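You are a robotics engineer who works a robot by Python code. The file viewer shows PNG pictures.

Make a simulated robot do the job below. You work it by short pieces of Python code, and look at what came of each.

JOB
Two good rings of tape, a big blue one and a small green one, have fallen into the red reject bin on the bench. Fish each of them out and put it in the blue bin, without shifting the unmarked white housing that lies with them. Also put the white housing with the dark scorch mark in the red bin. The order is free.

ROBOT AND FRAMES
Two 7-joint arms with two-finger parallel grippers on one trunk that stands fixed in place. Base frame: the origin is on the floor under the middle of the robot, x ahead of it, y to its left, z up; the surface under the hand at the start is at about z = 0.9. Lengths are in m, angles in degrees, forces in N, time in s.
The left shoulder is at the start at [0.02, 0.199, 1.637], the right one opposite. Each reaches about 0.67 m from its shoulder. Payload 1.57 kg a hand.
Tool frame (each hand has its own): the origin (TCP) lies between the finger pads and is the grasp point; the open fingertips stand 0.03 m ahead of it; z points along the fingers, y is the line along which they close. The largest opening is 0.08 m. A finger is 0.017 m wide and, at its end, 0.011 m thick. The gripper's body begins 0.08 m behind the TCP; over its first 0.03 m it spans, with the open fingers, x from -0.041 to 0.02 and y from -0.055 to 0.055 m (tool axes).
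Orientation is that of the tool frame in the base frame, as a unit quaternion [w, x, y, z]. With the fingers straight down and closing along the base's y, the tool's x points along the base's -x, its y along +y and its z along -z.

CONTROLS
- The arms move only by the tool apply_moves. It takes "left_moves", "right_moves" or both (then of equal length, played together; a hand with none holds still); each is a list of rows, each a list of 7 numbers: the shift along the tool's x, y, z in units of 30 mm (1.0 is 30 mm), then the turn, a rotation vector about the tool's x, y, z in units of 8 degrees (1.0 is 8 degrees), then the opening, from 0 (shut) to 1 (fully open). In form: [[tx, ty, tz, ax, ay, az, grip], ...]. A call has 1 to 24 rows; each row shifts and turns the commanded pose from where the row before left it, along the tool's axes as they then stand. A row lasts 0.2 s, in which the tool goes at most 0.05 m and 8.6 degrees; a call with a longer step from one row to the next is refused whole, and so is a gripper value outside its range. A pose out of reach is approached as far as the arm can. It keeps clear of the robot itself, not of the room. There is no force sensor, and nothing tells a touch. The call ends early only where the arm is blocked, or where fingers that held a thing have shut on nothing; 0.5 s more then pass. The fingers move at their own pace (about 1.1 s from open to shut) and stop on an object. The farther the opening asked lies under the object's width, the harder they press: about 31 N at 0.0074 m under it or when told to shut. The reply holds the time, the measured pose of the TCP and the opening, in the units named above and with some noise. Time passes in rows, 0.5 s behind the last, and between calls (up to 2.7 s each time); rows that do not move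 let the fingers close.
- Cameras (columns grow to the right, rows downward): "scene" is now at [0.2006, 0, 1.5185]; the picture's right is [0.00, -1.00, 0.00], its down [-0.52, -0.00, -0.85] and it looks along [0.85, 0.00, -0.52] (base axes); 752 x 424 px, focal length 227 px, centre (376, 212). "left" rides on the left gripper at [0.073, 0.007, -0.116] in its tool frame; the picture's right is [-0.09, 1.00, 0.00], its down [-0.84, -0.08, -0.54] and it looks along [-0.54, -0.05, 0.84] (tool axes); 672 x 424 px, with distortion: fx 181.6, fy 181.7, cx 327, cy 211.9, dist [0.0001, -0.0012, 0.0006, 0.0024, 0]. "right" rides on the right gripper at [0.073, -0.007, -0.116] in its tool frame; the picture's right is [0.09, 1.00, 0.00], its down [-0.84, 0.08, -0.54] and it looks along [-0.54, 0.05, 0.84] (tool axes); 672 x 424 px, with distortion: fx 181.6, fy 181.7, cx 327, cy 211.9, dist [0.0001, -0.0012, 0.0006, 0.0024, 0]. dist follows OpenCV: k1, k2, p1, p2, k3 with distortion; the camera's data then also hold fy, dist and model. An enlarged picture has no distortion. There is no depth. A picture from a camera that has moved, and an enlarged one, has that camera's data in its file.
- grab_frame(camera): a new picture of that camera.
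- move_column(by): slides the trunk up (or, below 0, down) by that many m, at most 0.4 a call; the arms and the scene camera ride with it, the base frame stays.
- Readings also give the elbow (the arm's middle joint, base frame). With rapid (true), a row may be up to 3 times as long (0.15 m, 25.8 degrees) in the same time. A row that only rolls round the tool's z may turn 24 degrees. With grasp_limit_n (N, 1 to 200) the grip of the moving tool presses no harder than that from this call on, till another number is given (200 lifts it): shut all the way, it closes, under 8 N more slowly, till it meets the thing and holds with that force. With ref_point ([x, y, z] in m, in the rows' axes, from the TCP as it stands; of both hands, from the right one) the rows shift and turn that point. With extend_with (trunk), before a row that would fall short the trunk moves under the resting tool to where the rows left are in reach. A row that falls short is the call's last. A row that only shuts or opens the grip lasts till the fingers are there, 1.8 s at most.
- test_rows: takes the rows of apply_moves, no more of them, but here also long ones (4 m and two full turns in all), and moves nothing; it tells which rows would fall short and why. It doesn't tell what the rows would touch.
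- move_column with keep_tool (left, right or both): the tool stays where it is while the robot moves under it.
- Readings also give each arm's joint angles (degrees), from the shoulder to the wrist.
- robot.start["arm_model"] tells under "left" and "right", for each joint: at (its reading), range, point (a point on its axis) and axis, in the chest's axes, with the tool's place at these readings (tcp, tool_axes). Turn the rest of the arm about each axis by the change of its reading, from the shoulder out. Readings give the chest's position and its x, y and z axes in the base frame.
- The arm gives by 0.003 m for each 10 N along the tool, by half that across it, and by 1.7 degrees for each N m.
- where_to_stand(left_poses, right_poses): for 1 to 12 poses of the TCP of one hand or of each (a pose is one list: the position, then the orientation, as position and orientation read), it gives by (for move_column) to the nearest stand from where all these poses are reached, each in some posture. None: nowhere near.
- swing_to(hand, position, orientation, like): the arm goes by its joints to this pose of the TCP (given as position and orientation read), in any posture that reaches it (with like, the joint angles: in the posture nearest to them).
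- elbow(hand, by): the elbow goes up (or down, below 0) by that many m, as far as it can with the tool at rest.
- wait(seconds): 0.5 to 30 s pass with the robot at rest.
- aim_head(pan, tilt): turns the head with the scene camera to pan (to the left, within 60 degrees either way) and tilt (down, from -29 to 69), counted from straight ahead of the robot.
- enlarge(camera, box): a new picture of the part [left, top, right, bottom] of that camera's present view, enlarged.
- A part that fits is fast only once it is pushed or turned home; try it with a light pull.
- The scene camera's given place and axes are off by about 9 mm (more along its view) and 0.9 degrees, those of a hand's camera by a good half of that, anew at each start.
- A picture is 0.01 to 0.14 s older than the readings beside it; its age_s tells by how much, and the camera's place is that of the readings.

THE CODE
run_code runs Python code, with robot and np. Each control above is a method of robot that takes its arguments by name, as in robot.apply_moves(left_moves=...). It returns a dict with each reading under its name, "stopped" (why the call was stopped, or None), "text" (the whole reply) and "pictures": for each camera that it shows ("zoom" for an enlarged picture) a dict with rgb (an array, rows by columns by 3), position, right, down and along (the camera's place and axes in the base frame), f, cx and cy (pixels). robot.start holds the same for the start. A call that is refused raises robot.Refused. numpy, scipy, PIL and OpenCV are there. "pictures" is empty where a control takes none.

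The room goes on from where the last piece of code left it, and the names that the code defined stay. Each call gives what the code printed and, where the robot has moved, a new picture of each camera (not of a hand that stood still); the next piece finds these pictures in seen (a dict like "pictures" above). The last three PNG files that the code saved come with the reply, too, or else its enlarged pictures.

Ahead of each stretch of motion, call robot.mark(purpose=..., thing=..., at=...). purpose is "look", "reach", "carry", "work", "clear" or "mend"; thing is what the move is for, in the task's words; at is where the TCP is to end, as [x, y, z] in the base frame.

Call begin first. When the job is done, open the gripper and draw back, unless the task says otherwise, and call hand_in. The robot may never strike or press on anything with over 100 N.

Request:
begin()

```text
The code runs in /workdir/runs/start0.
time_s: 0.0
left_position: [0.2372, -0.0418, 1.3461]
left_orientation: [0.0, 0.0, 1.0, 0.0]
left_width: 0.0799
left_joint angles: [45.9, -2.8, -67.9, 100.6, 46.2, -115.1, 84.1]
left_elbow: [0.1975, 0.1624, 1.4778]
right_position: [0.2302, -0.29, 1.3167]
right_orientation: [0.0, 0.0, 1.0, -0.001]
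right_width: 0.08
right_joint angles: [3.3, 68.6, -21.5, 126.5, 62.3, -89.2, 41.2]
right_elbow: [0.0496, -0.4192, 1.5419]
trunk travel left (down, up): [-1.012, 0.228]
chest position: [0.0014, 0.0001, 1.6373]
chest axes: [[1.0, 0.0004, 0.0], [-0.0004, 1.0, 0.0], [0.0, 0.0, 1.0]]
head pan, tilt: [0.0, 31.3]
at 0 s; pictures: scene, right, left
```

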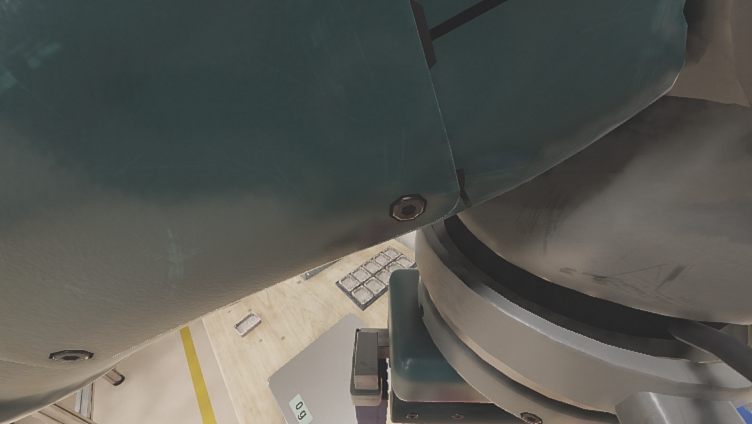

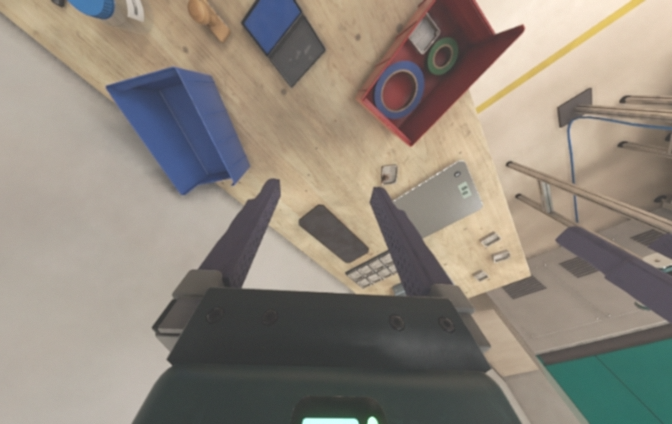

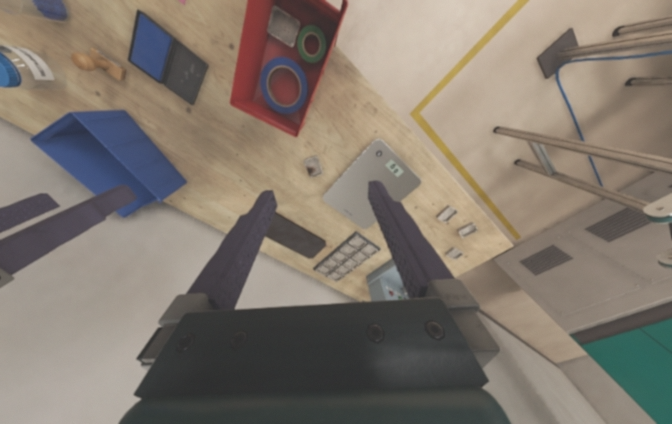

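```python
import cv2, json
from PIL import Image
s=robot.start
print(s.keys())
for k,p in s['pictures'].items():
    print(k,{a:(b if a!='rgb' else b.shape) for a,b in p.items()})
print(s['arm_model'])
z=robot.enlarge(camera='left',box=[200,0,400,150])
print(z['text'])
Image.fromarray(z['pictures']['zoom']['rgb']).save('a.png'); zl1=z['pictures']['zoom']
z=robot.enlarge(camera='right',box=[340,0,540,150])
Image.fromarray(z['pictures']['zoom']['rgb']).save('b.png'); zr1=z['pictures']['zoom']
z=robot.enlarge(camera='left',box=[270,130,510,300])
Image.fromarray(z['pictures']['zoom']['rgb']).save('c.png'); zl2=z['pictures']['zoom']
print({a:(b if a!='rgb' else b.shape) for a,b in zl1.items()})
```

```text
dict_keys(['stopped', 'text', 'time_s', 'left_position', 'left_orientation', 'left_width', 'left_joint angles', 'left_elbow', 'right_position', 'right_orientation', 'right_width', 'right_joint angles', 'right_elbow', 'trunk travel left (down, up)', 'chest position', 'chest axes', 'head pan, tilt', 'pictures', 'arm_model'])
scene {'position': array([0.2006, 0.    , 1.5185]), 'right': array([ 4.e-04, -1.e+00,  0.e+00]), 'down': array([-5.201e-01, -2.000e-04, -8.541e-01]), 'along': array([ 8.541e-01,  3.000e-04, -5.201e-01]), 'f': 227.3, 'cx': 376.0, 'cy': 212.0, 'age_s': 0.021, 'rgb': (424, 752, 3)}
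right {'position': array([ 0.1566, -0.296 ,  1.433 ]), 'right': array([-9.380e-02,  9.956e-01,  3.000e-04]), 'down': array([0.8366, 0.0787, 0.5421]), 'along': array([ 0.5398,  0.0512, -0.8402]), 'f': 181.6, 'cx': 327.0, 'cy': 211.9, 'fy': 181.7, 'dist': array([ 0.0001, -0.0012,  0.0006,  0.0024,  0.    ]), 'model': 'radial', 'age_s': 0.03, 'rgb': (424, 672, 3)}
left {'position': array([ 0.1643, -0.034 ,  1.4634]), 'right': array([ 0.0922,  0.9958, -0.0011]), 'down': array([ 0.8368, -0.0768,  0.5419]), 'along': array([ 0.5396, -0.0509, -0.8404]), 'f': 181.6, 'cx': 327.0, 'cy': 211.9, 'fy': 181.7, 'dist': array([ 0.0001, -0.0012,  0.0006,  0.0024,  0.    ]), 'model': 'radial', 'age_s': 0.038, 'rgb': (424, 672, 3)}
{'left': {'at': [45.93, -2.81, -67.87, 100.63, 46.17, -115.14, 84.09], 'range': [[-66.0, 170.0], [-23.0, 147.0], [-147.0, 147.0], [2.0, 144.0], [-164.0, 164.0], [-115.0, 115.0], [-172.0, 172.0]], 'point': [[0.02, 0.1378, 0.0], [0.02, 0.1989, 0.0], [0.0715, 0.1954, -0.0498], [0.1977, 0.163, -0.1582], [0.2238, 0.0936, -0.1446], [0.2378, -0.0415, -0.0808], [0.2378, -0.0416, -0.1358]], 'axis': [[0.0, -1.0, 0.0], [0.6955, 0.0, 0.7185], [-0.7177, 0.049, 0.6947], [-0.6575, -0.3762, -0.6528], [-0.0931, 0.9003, -0.4251], [-0.9947, -0.1027, 0.0003], [0.0002, 0.0003, 1.0]], 'slides': [False, False, False, False, False, False, False], 'tcp': [0.2378, -0.0416, -0.2908], 'tool_axes': [[-1.0, 0.0002, 0.0002], [0.0002, 1.0, -0.0003], [-0.0002, -0.0003, -1.0]]}, 'right': {'at': [3.25, 68.58, -21.46, 126.46, 62.3, -89.22, 41.23], 'range': [[-66.0, 170.0], [-23.0, 147.0], [-147.0, 147.0], [2.0, 144.0], [-164.0, 164.0], [-115.0, 115.0], [-172.0, 172.0]], 'point': [[0.02, -0.1378, 0.0], [0.02, -0.1989, 0.0], [0.0215, -0.2657, -0.0262], [0.0498, -0.4181, -0.0947], [0.118, -0.389, -0.1079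], [0.2307, -0.2898, -0.1101], [0.2307, -0.2898, -0.1651]], 'axis': [[0.0, -1.0, 0.0], [-0.9984, 0.0, -0.0567], [0.0207, -0.9309, -0.3647], [0.3161, -0.3399, 0.8857], [0.7506, 0.6606, -0.0143], [0.6607, -0.7506, 0.0009], [0.0, -0.0012, -1.0]], 'slides': [False, False, False, False, False, False, False], 'tcp': [0.2307, -0.29, -0.3201], 'tool_axes': [[-1.0, -0.0022, 0.0], [-0.0022, 1.0, -0.0012], [0.0, -0.0012, -1.0]]}}
2.78 times; it has an f, cx and cy of its own
{'position': array([ 0.1643, -0.034 ,  1.4634]), 'right': array([ 0.0922,  0.9958, -0.0011]), 'down': array([ 0.8368, -0.0768,  0.5419]), 'along': array([ 0.5396, -0.0509, -0.8404]), 'f': 504.5, 'cx': 414.0, 'cy': 594.1, 'age_s': 0.038, 'rgb': (422, 672, 3)}
at 0 s; pictures: a.png, b.png, c.png
```

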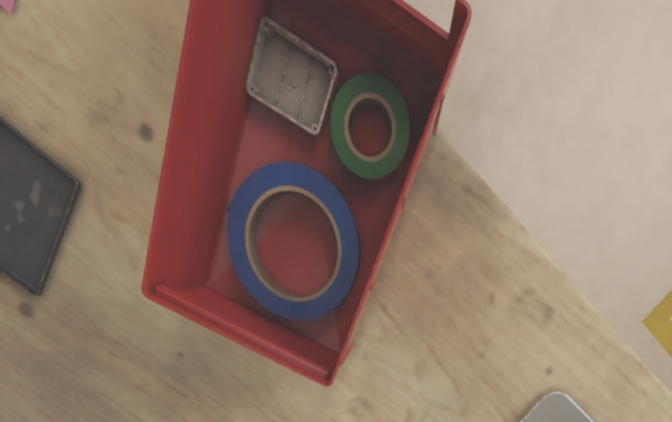

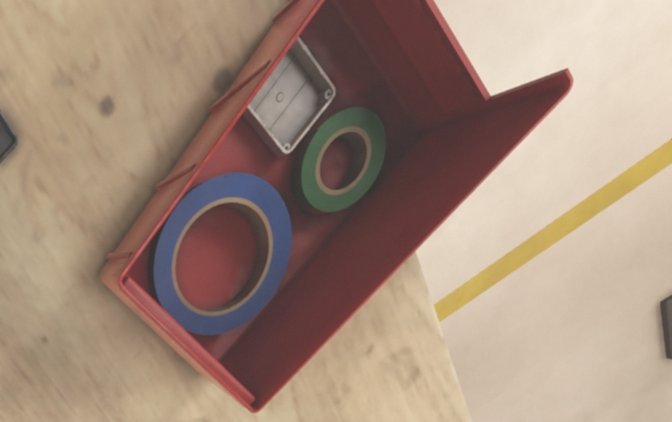

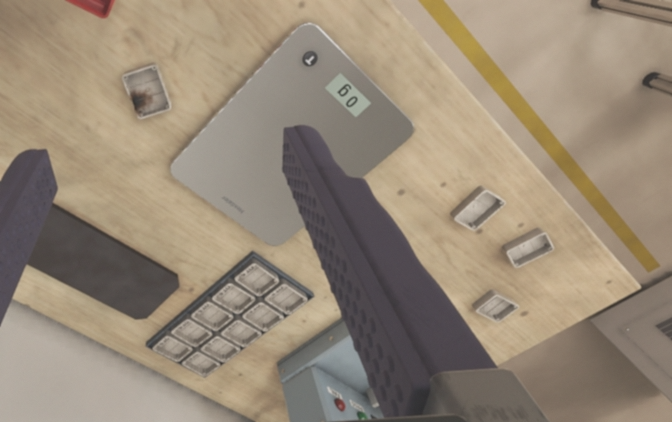

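```python
from scipy.spatial.transform import Rotation as Rot
def ray(p,u,v):
    if 'dist' in p:
        K=np.array([[p['f'],0,p['cx']],[0,p['fy'],p['cy']],[0,0,1]])
        x,y=cv2.undistortPoints(np.array([[[u,v]]],float),K,np.array(p['dist']))[0,0]
    else:
        x=(u-p['cx'])/p['f'];y=(v-p['cy'])/p['f']
    d=np.array(p['right'])*x+np.array(p['down'])*y+np.array(p['along'])
    return np.array(p['position']),d/np.linalg.norm(d)
def onz(p,u,v,z):
    o,d=ray(p,u,v); return o+d*(z-o[2])/d[2]
def proj(p,X):
    X=np.atleast_2d(X)-np.array(p['position'])
    z=X@p['along']; return np.stack([p['cx']+p['f']*(X@p['right'])/z,p['cy']+p['f']*(X@p['down'])/z],1)
def tri(*obs):
    A=np.zeros((3,3));b=np.zeros(3);rs=[]
    for p,u,v in obs:
        o,d=ray(p,u,v);M=np.eye(3)-np.outer(d,d);A+=M;b+=M@o;rs.append((o,M))
    X=np.linalg.solve(A,b)
    return X.round(4),[round(float(np.linalg.norm(M@(X-o))),4) for o,M in rs]
def zoom(cam,box,name=None):
    p=robot.enlarge(camera=cam,box=box)['pictures']['zoom']
    if name: Image.fromarray(p['rgb']).save(name)
    return p
def ortho(p,z,x0,x1,y0,y1,res=0.001):
    # top view: up=+x, left=+y
    xs=np.arange(x1,x0,-res);ys=np.arange(y1,y0,-res)
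    X,Y=np.meshgrid(xs,ys,indexing='ij')
    uv=proj(p,np.stack([X.ravel(),Y.ravel(),np.full(X.size,z)],1)).astype(np.float32)
    return cv2.remap(p['rgb'],uv[:,0].reshape(X.shape),uv[:,1].reshape(X.shape),cv2.INTER_CUBIC)
L0=s['pictures']['left'];R0=s['pictures']['right']
print('blue ctr',tri((zl1,293,242),(zr1,223,254)))
print('green ctr',tri((zl1,370,126),(zr1,343,160)))
print('bin far left top',tri((zl1,331,384),(zr1,256,411)))
print('bin far right top',tri((zl1,144,290),(zr1,121,281)))
print('bin near left top',tri((zl1,465,3),(zr1,569,71)))
print('hous corner',tri((zl1,316,132),(zr1,287,151)),tri((zl1,335,66),(zr1,333,92)))
print('knot',tri((zl1,146,131),(zr1,106,105)))
print('scorch',tri((L0,312,166),(R0,389,173)))
a=ortho(L0,0.9,0.0,1.0,-0.8,0.5,0.0015);b=ortho(R0,0.9,0.0,1.0,-0.8,0.5,0.0015)
Image.fromarray(a).save('a.png');Image.fromarray(b).save('b.png')
```

```text
blue ctr (array([ 0.134 , -0.1352,  0.9415]), [0.0018, 0.0018])
green ctr (array([ 0.0667, -0.0603,  0.9329]), [0.0009, 0.0009])
bin far left top (array([ 0.2337, -0.1081,  1.0303]), [0.002, 0.002])
bin far right top (array([ 0.1585, -0.2296,  1.0389]), [0.0006, 0.0006])
bin near left top (array([0.0347, 0.0074, 1.0262]), [0.0017, 0.0017])
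hous corner (array([ 0.0655, -0.1034,  0.9304]), [0.0012, 0.0012]) (array([ 0.0303, -0.082 ,  0.929 ]), [0.0008, 0.0008])
knot (array([ 0.0499, -0.2425,  0.9163]), [0.0008, 0.0008])
scorch (array([ 0.3365, -0.0966,  0.9237]), [0.0045, 0.0045])
at 0 s; pictures: a.png, b.png
```

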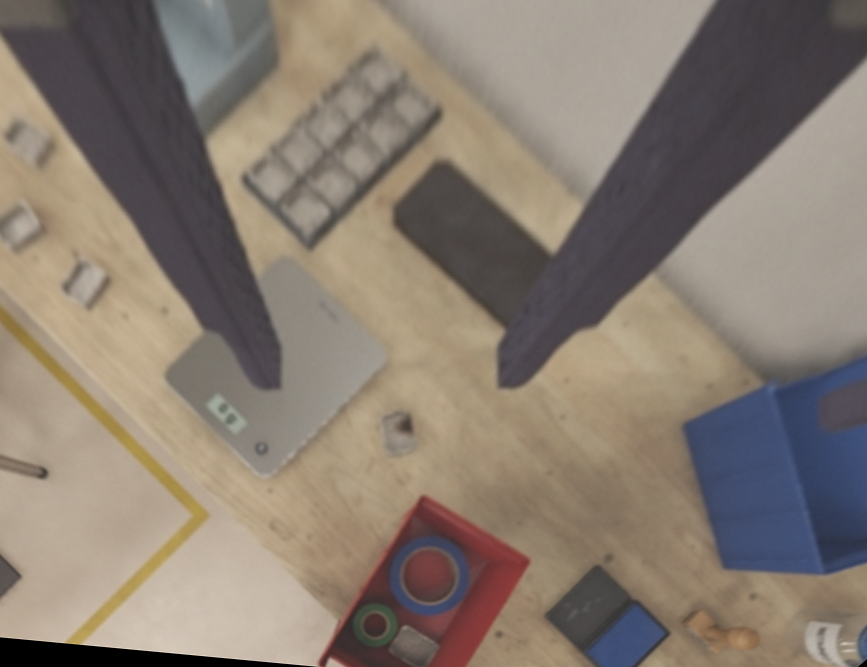

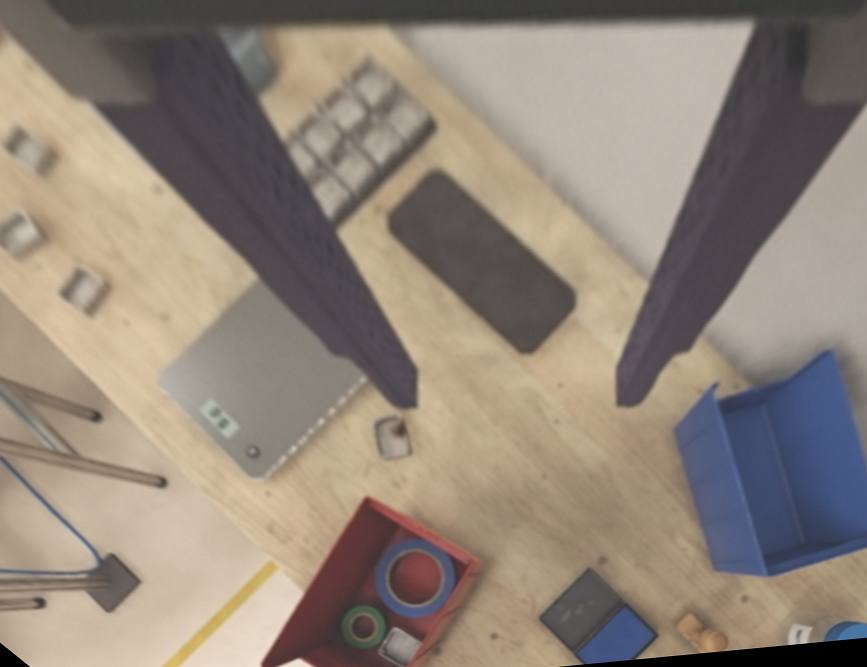

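```python
zrb=zoom('right',[85,50,305,210],'a.png')
zlb=zoom('left',[15,90,215,230],'b.png')
zls=zoom('left',[262,135,362,198]); zrs=zoom('right',[339,142,439,205])
Image.fromarray(np.vstack([zls['rgb'],zrs['rgb']])).save('c.png')
print(zls['rgb'].shape,zrs['rgb'].shape,zrb['rgb'].shape,zlb['rgb'].shape)
```

```text
(422, 672, 3) (422, 672, 3) (422, 672, 3) (422, 672, 3)
at 0 s; pictures: a.png, b.png, c.png
```

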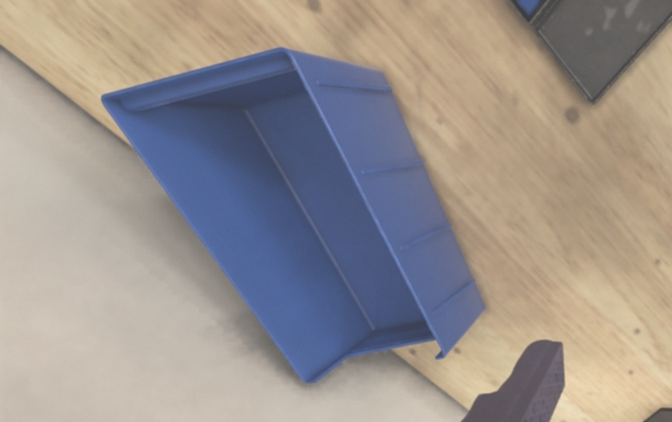

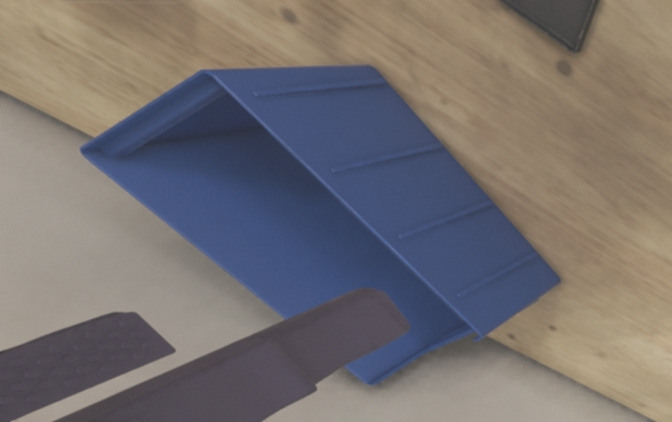

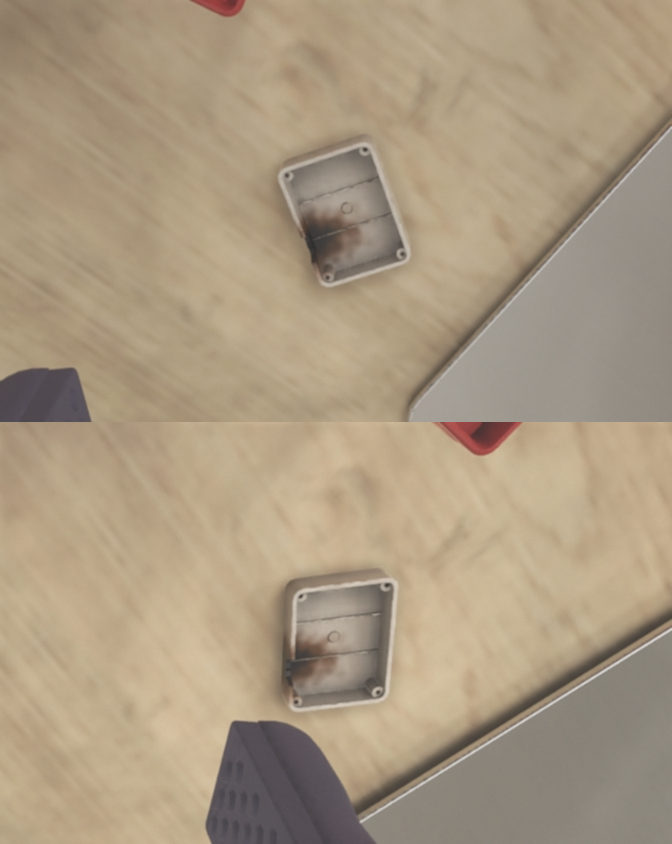

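```python
print('blue bin top near-left',tri((zrb,284,49),(zlb,207,71)))
print('blue bin top near-right',tri((zrb,103,97),(zlb,82,150)))
print('blue bin top far-right',tri((zrb,307,382),(zlb,371,384)))
print('blue bin top far-left',tri((zrb,443,357),(zlb,480,339)))
print('blue bin bottom near-left',tri((zrb,384,72),(zlb,374,66)))
print('blue bin bottom far-left',tri((zrb,486,307),(zlb,560,282)))
print('knot',tri((zrb,572,115),(zlb,564,68)))
print('knot2',tri((zrb,314,4),(zlb,289,15)))
H=[]
for a,b in [((289,175),(302,596)),((364,151),(386,587)),((401,254),(377,692)),((329,277),(297,702)),((347,208),(334,637))]:
    r=tri((zls,*a),(zrs,b[0],b[1]-422));print(r);H.append(r[0])
zl3=zoom('left',[228,0,352,140]);zr3=zoom('right',[355,0,530,150])
a=ortho(zl3,0.935,-0.03,0.27,-0.26,0.04,0.0004);b=ortho(zr3,0.935,-0.03,0.27,-0.26,0.04,0.0004)
Image.fromarray(np.hstack([a,b])).save('a.png')
z1=zoom('left',[420,195,490,265]);z2=zoom('left',[305,225,390,285]);z3=zoom('right',[460,222,520,285])
Image.fromarray(np.vstack([z1['rgb'],z2['rgb']]) if z1['rgb'].shape[1]==z2['rgb'].shape[1] else np.hstack([z1['rgb'],z2['rgb']])).save('b.png')
```

```text
blue bin top near-left (array([ 0.142 , -0.5527,  1.052 ]), [0.001, 0.001])
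blue bin top near-right (array([ 0.1791, -0.6725,  1.0608]), [0.0015, 0.0015])
blue bin top far-right (array([ 0.3907, -0.6225,  1.0495]), [0.0038, 0.0038])
blue bin top far-left (array([ 0.3547, -0.4946,  1.0477]), [0.004, 0.004])
blue bin bottom near-left (array([ 0.1455, -0.5524,  0.936 ]), [0.0013, 0.0013])
blue bin bottom far-left (array([ 0.3487, -0.4957,  0.9333]), [0.005, 0.005])
knot (array([ 0.1615, -0.3976,  0.9249]), [0.0017, 0.0017])
knot2 (array([ 0.1053, -0.5972,  0.9354]), [0.0005, 0.0005])
(array([ 0.3212, -0.1159,  0.9235]), [0.0029, 0.0029])
(array([ 0.3137, -0.0812,  0.9237]), [0.0027, 0.0027])
(array([ 0.3625, -0.07  ,  0.9226]), [0.0032, 0.0032])
(array([ 0.3705, -0.1049,  0.9229]), [0.0032, 0.0032])
(array([ 0.3417, -0.0931,  0.9135]), [0.003, 0.003])
at 0 s; pictures: a.png, b.png
```

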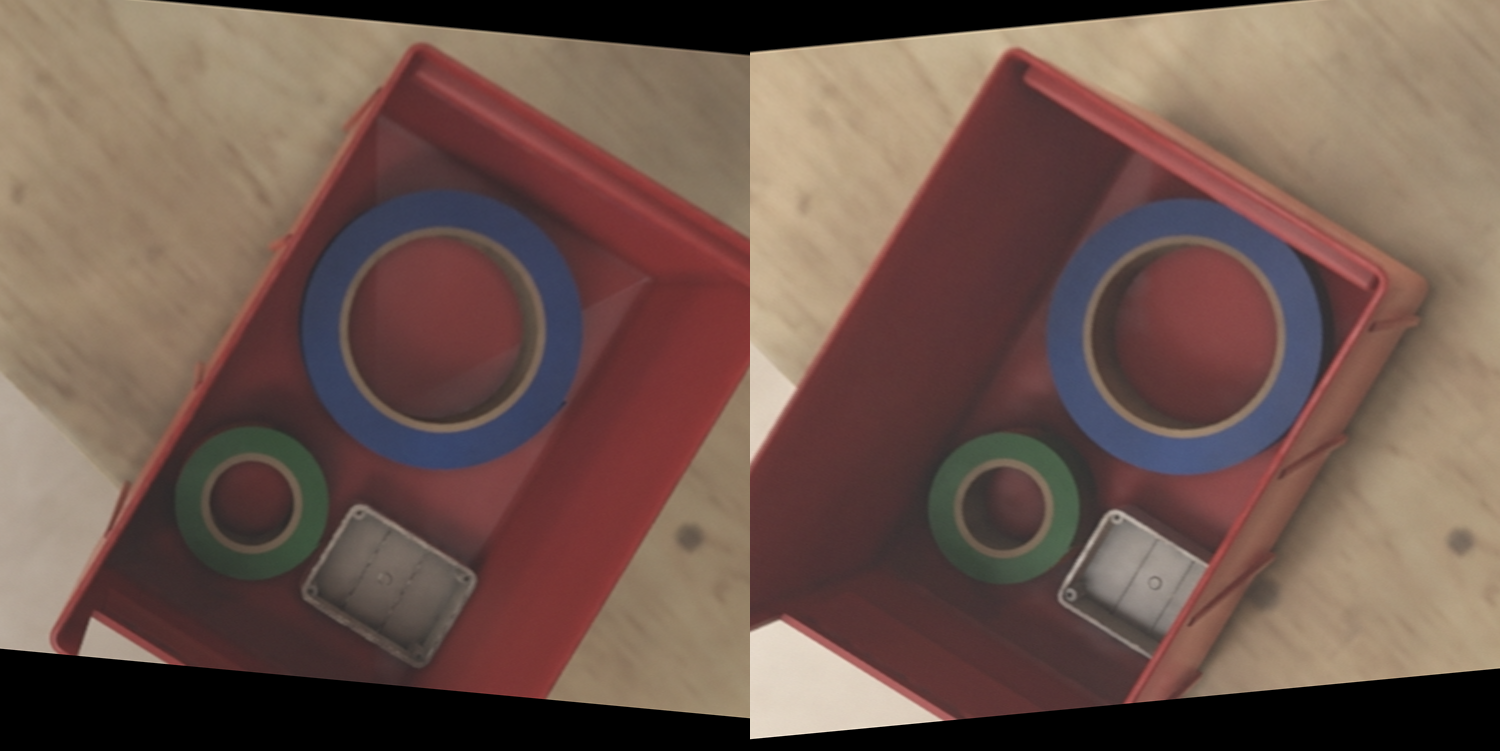

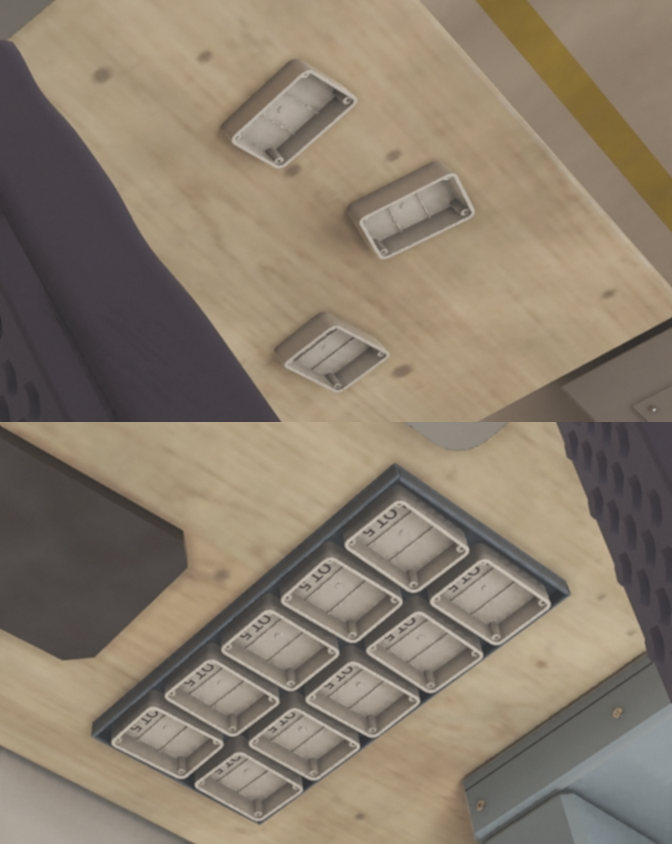

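```python
import time
def big(cam,n=4):
    W,Hh=(752,424) if cam=='scene' else (672,424)
    g=robot.grab_frame(camera=cam);p0=g['pictures'][cam]
    f=p0['f']*n;cx=p0['cx']*n;cy=p0['cy']*n
    out=np.zeros((Hh*n,W*n,3),np.float32);wt=np.zeros((Hh*n,W*n),np.float32)
    for i in range(n):
        for j in range(n):
            box=[max(0,W*j//n-5),max(0,Hh*i//n-3),min(W,W*(j+1)//n+5),min(Hh,Hh*(i+1)//n+3)]
            p=zoom(cam,box);k=f/p['f']
            M=np.array([[k,0,cx-k*p['cx']],[0,k,cy-k*p['cy']]])
            out+=cv2.warpAffine(p['rgb'].astype(np.float32),M,(W*n,Hh*n))
            wt+=cv2.warpAffine(np.ones(p['rgb'].shape[:2],np.float32),M,(W*n,Hh*n))
    out=(out/np.maximum(wt,1e-3)[...,None]).clip(0,255).astype(np.uint8)
    return dict(cam=cam,rgb=out,f=f,cx=cx,cy=cy,**{k:np.array(p[k]) for k in('position','right','down','along')})
t=time.time()
V={}
V['L0']=big('left');V['R0']=big('right')
print(time.time()-t)
print(robot.grab_frame(camera='right').keys())
Image.fromarray(V['R0']['rgb']).resize((1680,1060)).save('a.png')
def ori(yaw,tilt=0,tdir=0):
    # fingers down, turned by yaw about base z; then fingers lean by tilt toward base direction tdir
    R=Rot.from_euler('z',yaw,degrees=True)*Rot.from_quat([0,1,0,0])
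    ax=np.array([np.sin(np.radians(tdir)),-np.cos(np.radians(tdir)),0])
    return Rot.from_rotvec(ax*np.radians(tilt))*R
def q(R):
    x,y,z,w=R.as_quat();return [w,x,y,z]
def RQ(qq): return Rot.from_quat([qq[1],qq[2],qq[3],qq[0]])
print(ori(0,20,0).apply([0,0,1]))
for nm,p,R in [('blue',[0.095,-0.112,0.945],ori(60)),('blue',[0.095,-0.112,0.945],ori(-120)),('green',[0.088,-0.073,0.945],ori(60)),('green',[0.088,-0.073,0.945],ori(-120)),('h',[0.342,-0.093,0.94],ori(12)),
   ('bb',[0.215,-0.615,0.95],ori(105)),('bb',[0.215,-0.615,0.95],ori(-75)),('bb10',[0.215,-0.615,0.95],ori(-75,10,-75)),('bb20',[0.215,-0.615,0.95],ori(-75,20,-75)),('bb20',[0.215,-0.615,0.95],ori(105,20,-75))]:
    r=robot.where_to_stand(right_poses=[list(p)+q(R)]);print(nm,r['text'])
```

```text
27.479641675949097
dict_keys(['stopped', 'text', 'taken', 'pictures'])
[ 0.34202014  0.         -0.93969262]
blue by: -0.2
blue by: -0.2
green by: -0.2
green by: -0.2
h by: -0.4
bb by: None
bb by: None
bb10 by: -0.5
bb20 by: -0.5
bb20 by: -0.5
at 0 s; pictures: scene, a.png
```

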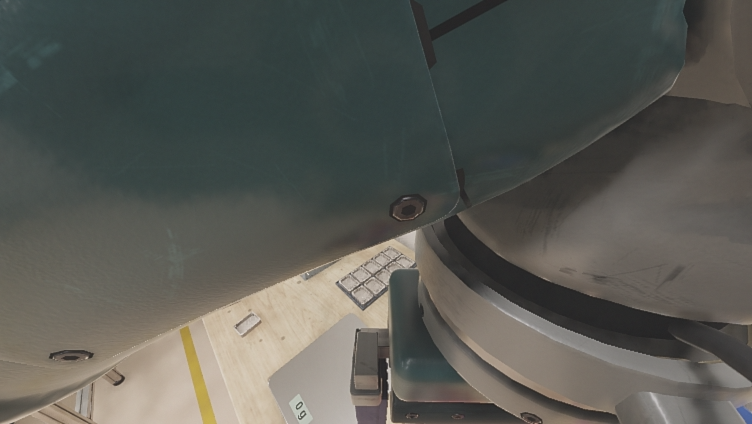

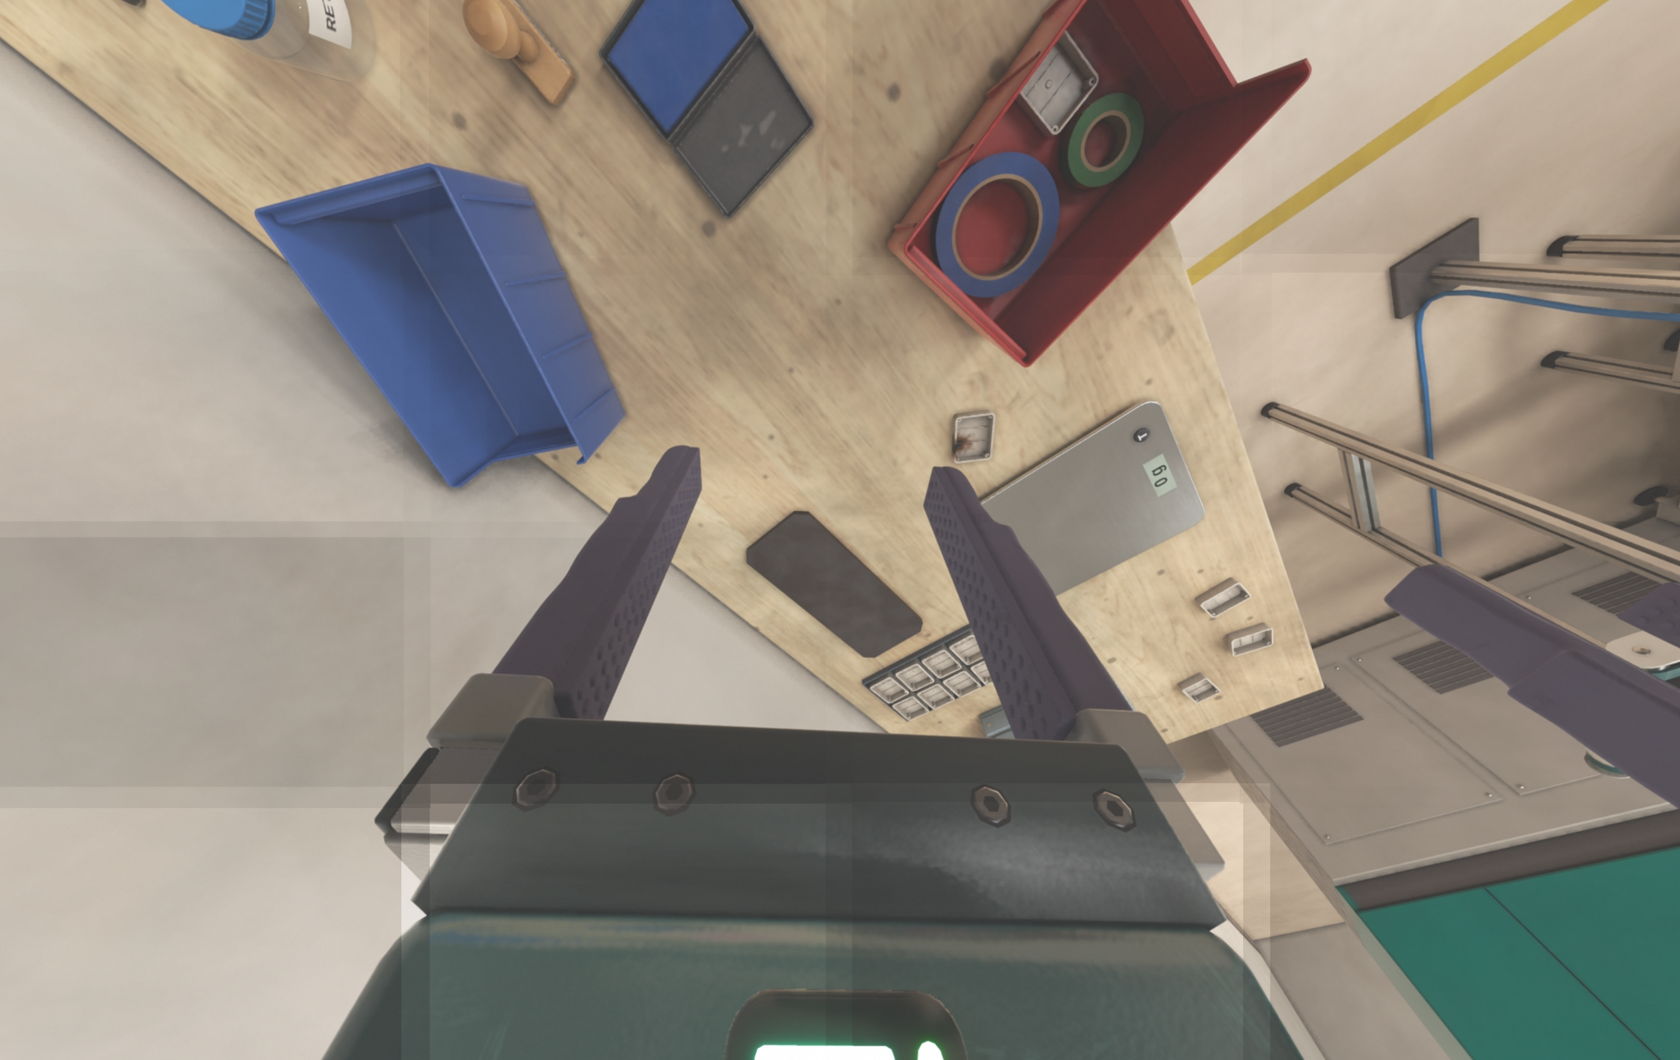

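```python
from scipy.optimize import least_squares
from scipy.spatial.transform import Slerp
from scipy.interpolate import CubicSpline, PchipInterpolator
AM=s['arm_model']
def fk(h,j):
    m=AM[h];R=np.eye(3);t=np.zeros(3);pts=[]
    for i in range(7):
        a=np.array(m['axis'][i]);p=np.array(m['point'][i]);pts.append(R@p+t)
        Ri=Rot.from_rotvec(a/np.linalg.norm(a)*np.radians(j[i]-m['at'][i])).as_matrix()
        t=R@(p-Ri@p)+t;R=R@Ri
    return R@np.array(m['tcp'])+t,Rot.from_matrix(R@np.array(m['tool_axes']).T),np.array(pts)
def ik(h,p,R,H,j0,w=1e-4):
    rg=np.array(AM[h]['range']);p=np.array(p)-[0.0,0,H];j0=np.clip(j0,rg[:,0]+1.1,rg[:,1]-1.1)
    def f(j):
        a,b,_=fk(h,j);return np.r_[a-p,0.3*(b*R.inv()).as_rotvec(),w*0.1*(j-j0)]
    r=least_squares(f,j0,bounds=(rg[:,0]+1,rg[:,1]-1))
    return r.x.round(1),round(float(np.linalg.norm(r.fun[:6])),4),(fk(h,r.x)[2][3]+[0,0,H]).round(3)
ST=dict(s)
def upd(r):
    ST.update({k:v for k,v in r.items() if k!='pictures'});print(r['text']);return r
def pose(h): return np.array(ST[h+'_position']),RQ(ST[h+'_orientation'])
def torows(P,Rs,G):
    rows=[]
    for i in range(1,len(P)):
        d=Rs[i-1].inv().apply(P[i]-P[i-1])/0.03;a=np.degrees((Rs[i-1].inv()*Rs[i]).as_rotvec())/8
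        rows.append([*map(float,d),*map(float,a),float(G[i])])
    return rows
def path(start,wps,step=0.035,ang=7,ease=True,n=None):
    # start,wps: (pos,R,grip); smooth path through the waypoints
    W=[start]+wps;P=np.array([w[0] for w in W],float);Rs=Rot.concatenate([w[1] for w in W]);G=[w[2] for w in W]
    c=[max(np.linalg.norm(P[i+1]-P[i])/step,np.degrees((Rs[i].inv()*Rs[i+1]).magnitude())/ang,1e-3) for i in range(len(W)-1)]
    T=np.r_[0,np.cumsum(c)];sp=PchipInterpolator(T,P);sl=Slerp(T,Rs)
    N=n or int(np.ceil(T[-1]))+(1 if ease else 0)
    while True:
        v=np.ones(N)
        if ease and N>2: v[0]=v[-1]=0.5
        t=np.clip(np.r_[0,np.cumsum(v)]/v.sum()*T[-1],0,T[-1])
        PP,RR,GG=sp(t),sl(t),np.interp(t,T,G);rows=torows(PP,RR,GG);A=np.array(rows)
        if np.linalg.norm(A[:,:3],axis=1).max()<1.64 and np.linalg.norm(A[:,3:6],axis=1).max()<1.06: break
        N+=1
    return rows,PP,RR
jl=np.array(ST['left_joint angles'])
for p,R in [([0.22,0.29,1.42],ori(-90,40,-90)),([0.24,0.27,1.42],ori(-80,40,-80)),([0.24,0.28,1.40],ori(-75,30,-75))]:
    rows,PP,RR=path((*pose('left'),1),[(p,R,1)])
    j=jl
    for a,b in zip(PP,RR): j,e,el=ik('left',a,b,1.637,j)
    print(len(rows),j,e,el)
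    print(robot.test_rows(left_moves=rows)['text'])
```

```text
15 [  92.4  100.1 -105.4  110.   126.2  -74.   -89.9] 0.0 [0.003 0.439 1.629]
left hand would fall short: row 1, 2, 3, 4, 5, 6, 7, 8, 9, 10, 11, 12, 13, 14, 15 (row 1: the arm would meet the robot's body; short by 0.004 m and 1.0 degrees; another posture of the arm reaches the last pose; with extend_with the robot looks for a place from which the rows are in reach)
14 [  87.7  100.1 -101.8  115.9  124.2  -63.3  -77.7] 0.0 [0.003 0.439 1.632]
left hand would fall short: row 1, 2, 3, 4, 5, 6, 7, 8, 9, 10, 11, 12, 13, 14 (row 1: the arm would meet the robot's body; short by 0.005 m and 1.0 degrees; another posture of the arm reaches the last pose; with extend_with the robot looks for a place from which the rows are in reach)
13 [ 45.1 100.8 -64.8 121.4 115.7 -53.8 -66.1] 0.0 [0.013 0.438 1.66 ]
left hand would fall short: row 2, 3, 4, 5, 6, 7, 8, 9, 10, 11, 12, 13 (row 2: the arm would meet the robot's body; short by 0.027 m and 7.0 degrees; another posture of the arm reaches the last pose; with extend_with the robot looks for a place from which the rows are in reach)
at 0 s; pictures: scene
```

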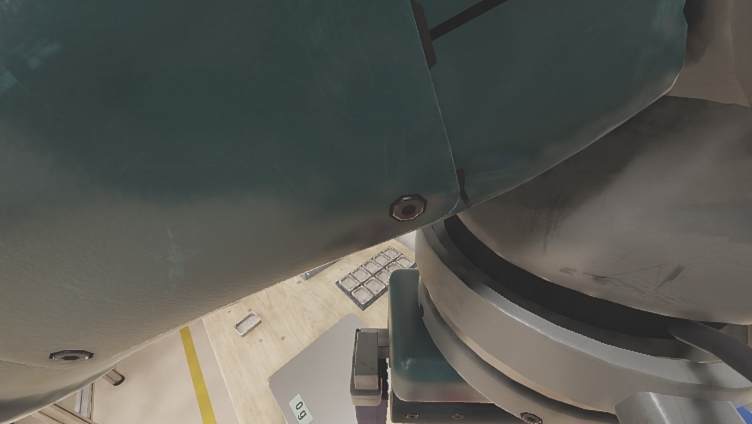

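```python
cands={
'a':[([0.30,0.03,1.34],ori(-10),1),([0.31,0.16,1.36],ori(-40,15,-60),1),([0.25,0.27,1.42],ori(-80,40,-80),1)],
'b':[([0.28,0.02,1.33],ori(-10),1),([0.30,0.15,1.34],ori(-40,15,-60),1),([0.25,0.27,1.40],ori(-80,40,-80),1)],
'c':[([0.29,0.0,1.34],ori(-10,5,-80),1),([0.31,0.12,1.36],ori(-40,20,-80),1),([0.25,0.27,1.42],ori(-80,40,-80),1)],
}
for k,w in cands.items():
    rows,PP,RR=path((*pose('left'),1),w)
    print(k,len(rows),robot.test_rows(left_moves=rows))
```

```text
a 16 {'stopped': None, 'text': 'every row is in reach', 'every row is in reach': '', 'pictures': {}}
b 15 {'stopped': None, 'text': 'every row is in reach', 'every row is in reach': '', 'pictures': {}}
c 15 {'stopped': None, 'text': 'every row is in reach', 'every row is in reach': '', 'pictures': {}}
at 0 s; pictures: scene
```

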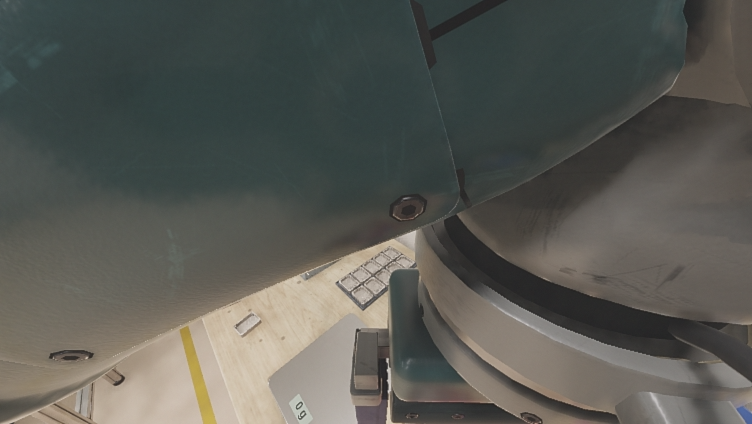

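```python
rows,PP,RR=path((*pose('left'),1),cands['a'])
robot.mark(purpose='clear',thing='left hand out of the way of the red bin',at=[0.25,0.27,1.42])
r=upd(robot.apply_moves(left_moves=rows))
if not r['stopped']:
    robot.mark(purpose='look',thing='red bin and blue bin',at=list(map(float,ST['right_position'])))
    r=upd(robot.aim_head(pan=-50,tilt=65))
```

```text
time_s: 3.6
left_position: [0.2497, 0.2699, 1.421]
left_orientation: [0.265, 0.603, 0.72, -0.22]
left_width: 0.0799
left_joint angles: [45.5, 98.6, -63.7, 113.7, 130.9, -58.4, -82.1]
left_elbow: [0.0187, 0.4375, 1.6533]
right_position: [0.2301, -0.2901, 1.3167]
right_orientation: [0.0, 0.0, 1.0, -0.001]
right_width: 0.08
right_joint angles: [3.3, 68.6, -21.4, 126.5, 62.4, -89.3, 41.2]
right_elbow: [0.0496, -0.4192, 1.5419]
left joints allow a turn about the tool's z of: [90.0, -260.0]
trunk travel left (down, up): [-1.012, 0.228]
chest position: [0.0004, -0.0002, 1.6348]
chest axes: [[1.0, 0.0, 0.0], [0.0, 1.0, 0.0], [0.0, 0.0, 1.0]]
head pan, tilt: [0.0, 31.3]
time_s: 5.2
left_position: [0.2491, 0.2703, 1.4211]
left_orientation: [0.263, 0.605, 0.719, -0.22]
left_width: 0.0799
left_joint angles: [45.5, 98.7, -63.8, 113.7, 130.8, -58.5, -82.2]
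left_elbow: [0.0161, 0.441, 1.6553]
right_position: [0.2302, -0.29, 1.3167]
right_orientation: [0.0, 0.0, 1.0, -0.001]
right_width: 0.08
right_joint angles: [3.4, 68.6, -21.4, 126.5, 62.4, -89.3, 41.2]
right_elbow: [0.0496, -0.4192, 1.5419]
trunk travel left (down, up): [-1.012, 0.228]
chest position: [0.0004, -0.0002, 1.6348]
chest axes: [[1.0, 0.0, 0.0], [0.0, 1.0, 0.0], [0.0, 0.0, 1.0]]
head pan, tilt: [-49.9, 65.0]
at 5 s; pictures: scene, left
```

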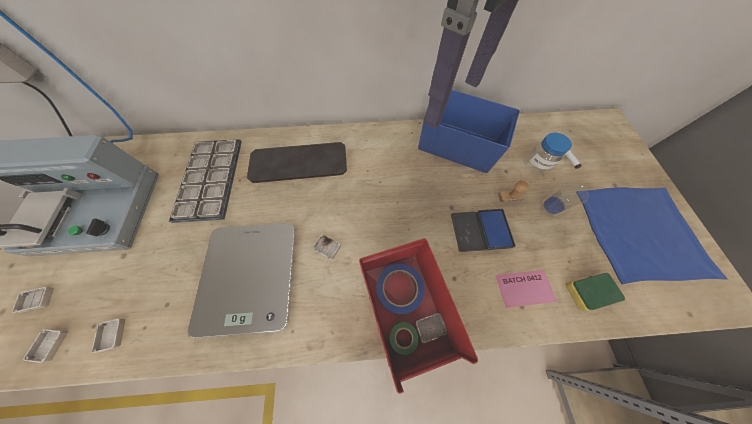

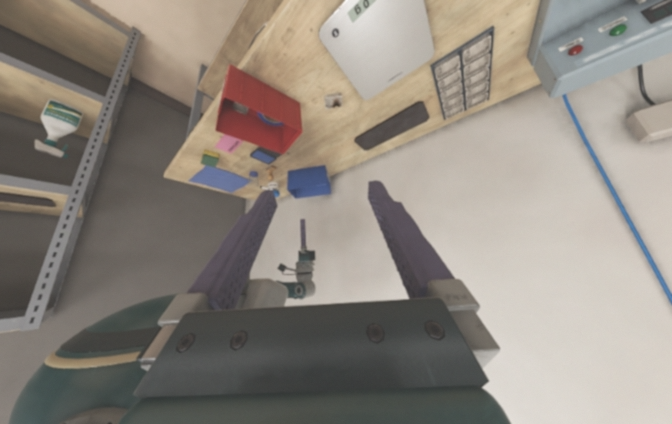

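```python
V['L0']['tool']=(np.array(s['left_position']),RQ(s['left_orientation']))
V['L1']=big('left');V['S1']=big('scene')
Image.fromarray(V['L1']['rgb'][::-1,::-1]).resize((1680,1060)).save('a.png')
Image.fromarray(V['S1']['rgb']).resize((1880,1060)).save('b.png')
zg=zoom('left',[250,212,370,305]);Image.fromarray(zg['rgb']).resize((zg['rgb'].shape[1]*2,zg['rgb'].shape[0]*2)).save('c.png')
print({k:v for k,v in V['S1'].items() if k!='rgb'});print({k:v for k,v in V['L1'].items() if k!='rgb'})
```

```text
{'cam': 'scene', 'f': 909.2, 'cx': 1504.0, 'cy': 848.0, 'position': array([ 0.1424, -0.0506,  1.4673]), 'right': array([-0.7649, -0.6441,  0.    ]), 'down': array([-0.5837,  0.6932, -0.4228]), 'along': array([ 0.2723, -0.3234, -0.9062])}
{'cam': 'left', 'f': 726.4, 'cx': 1308.0, 'cy': 847.6, 'position': array([0.2339, 0.4003, 1.4627]), 'right': array([0.9928, 0.1032, 0.0612]), 'down': array([-0.0278, -0.2986,  0.954 ]), 'along': array([ 0.1167, -0.9488, -0.2937])}
at 5 s; pictures: a.png, b.png, c.png
```

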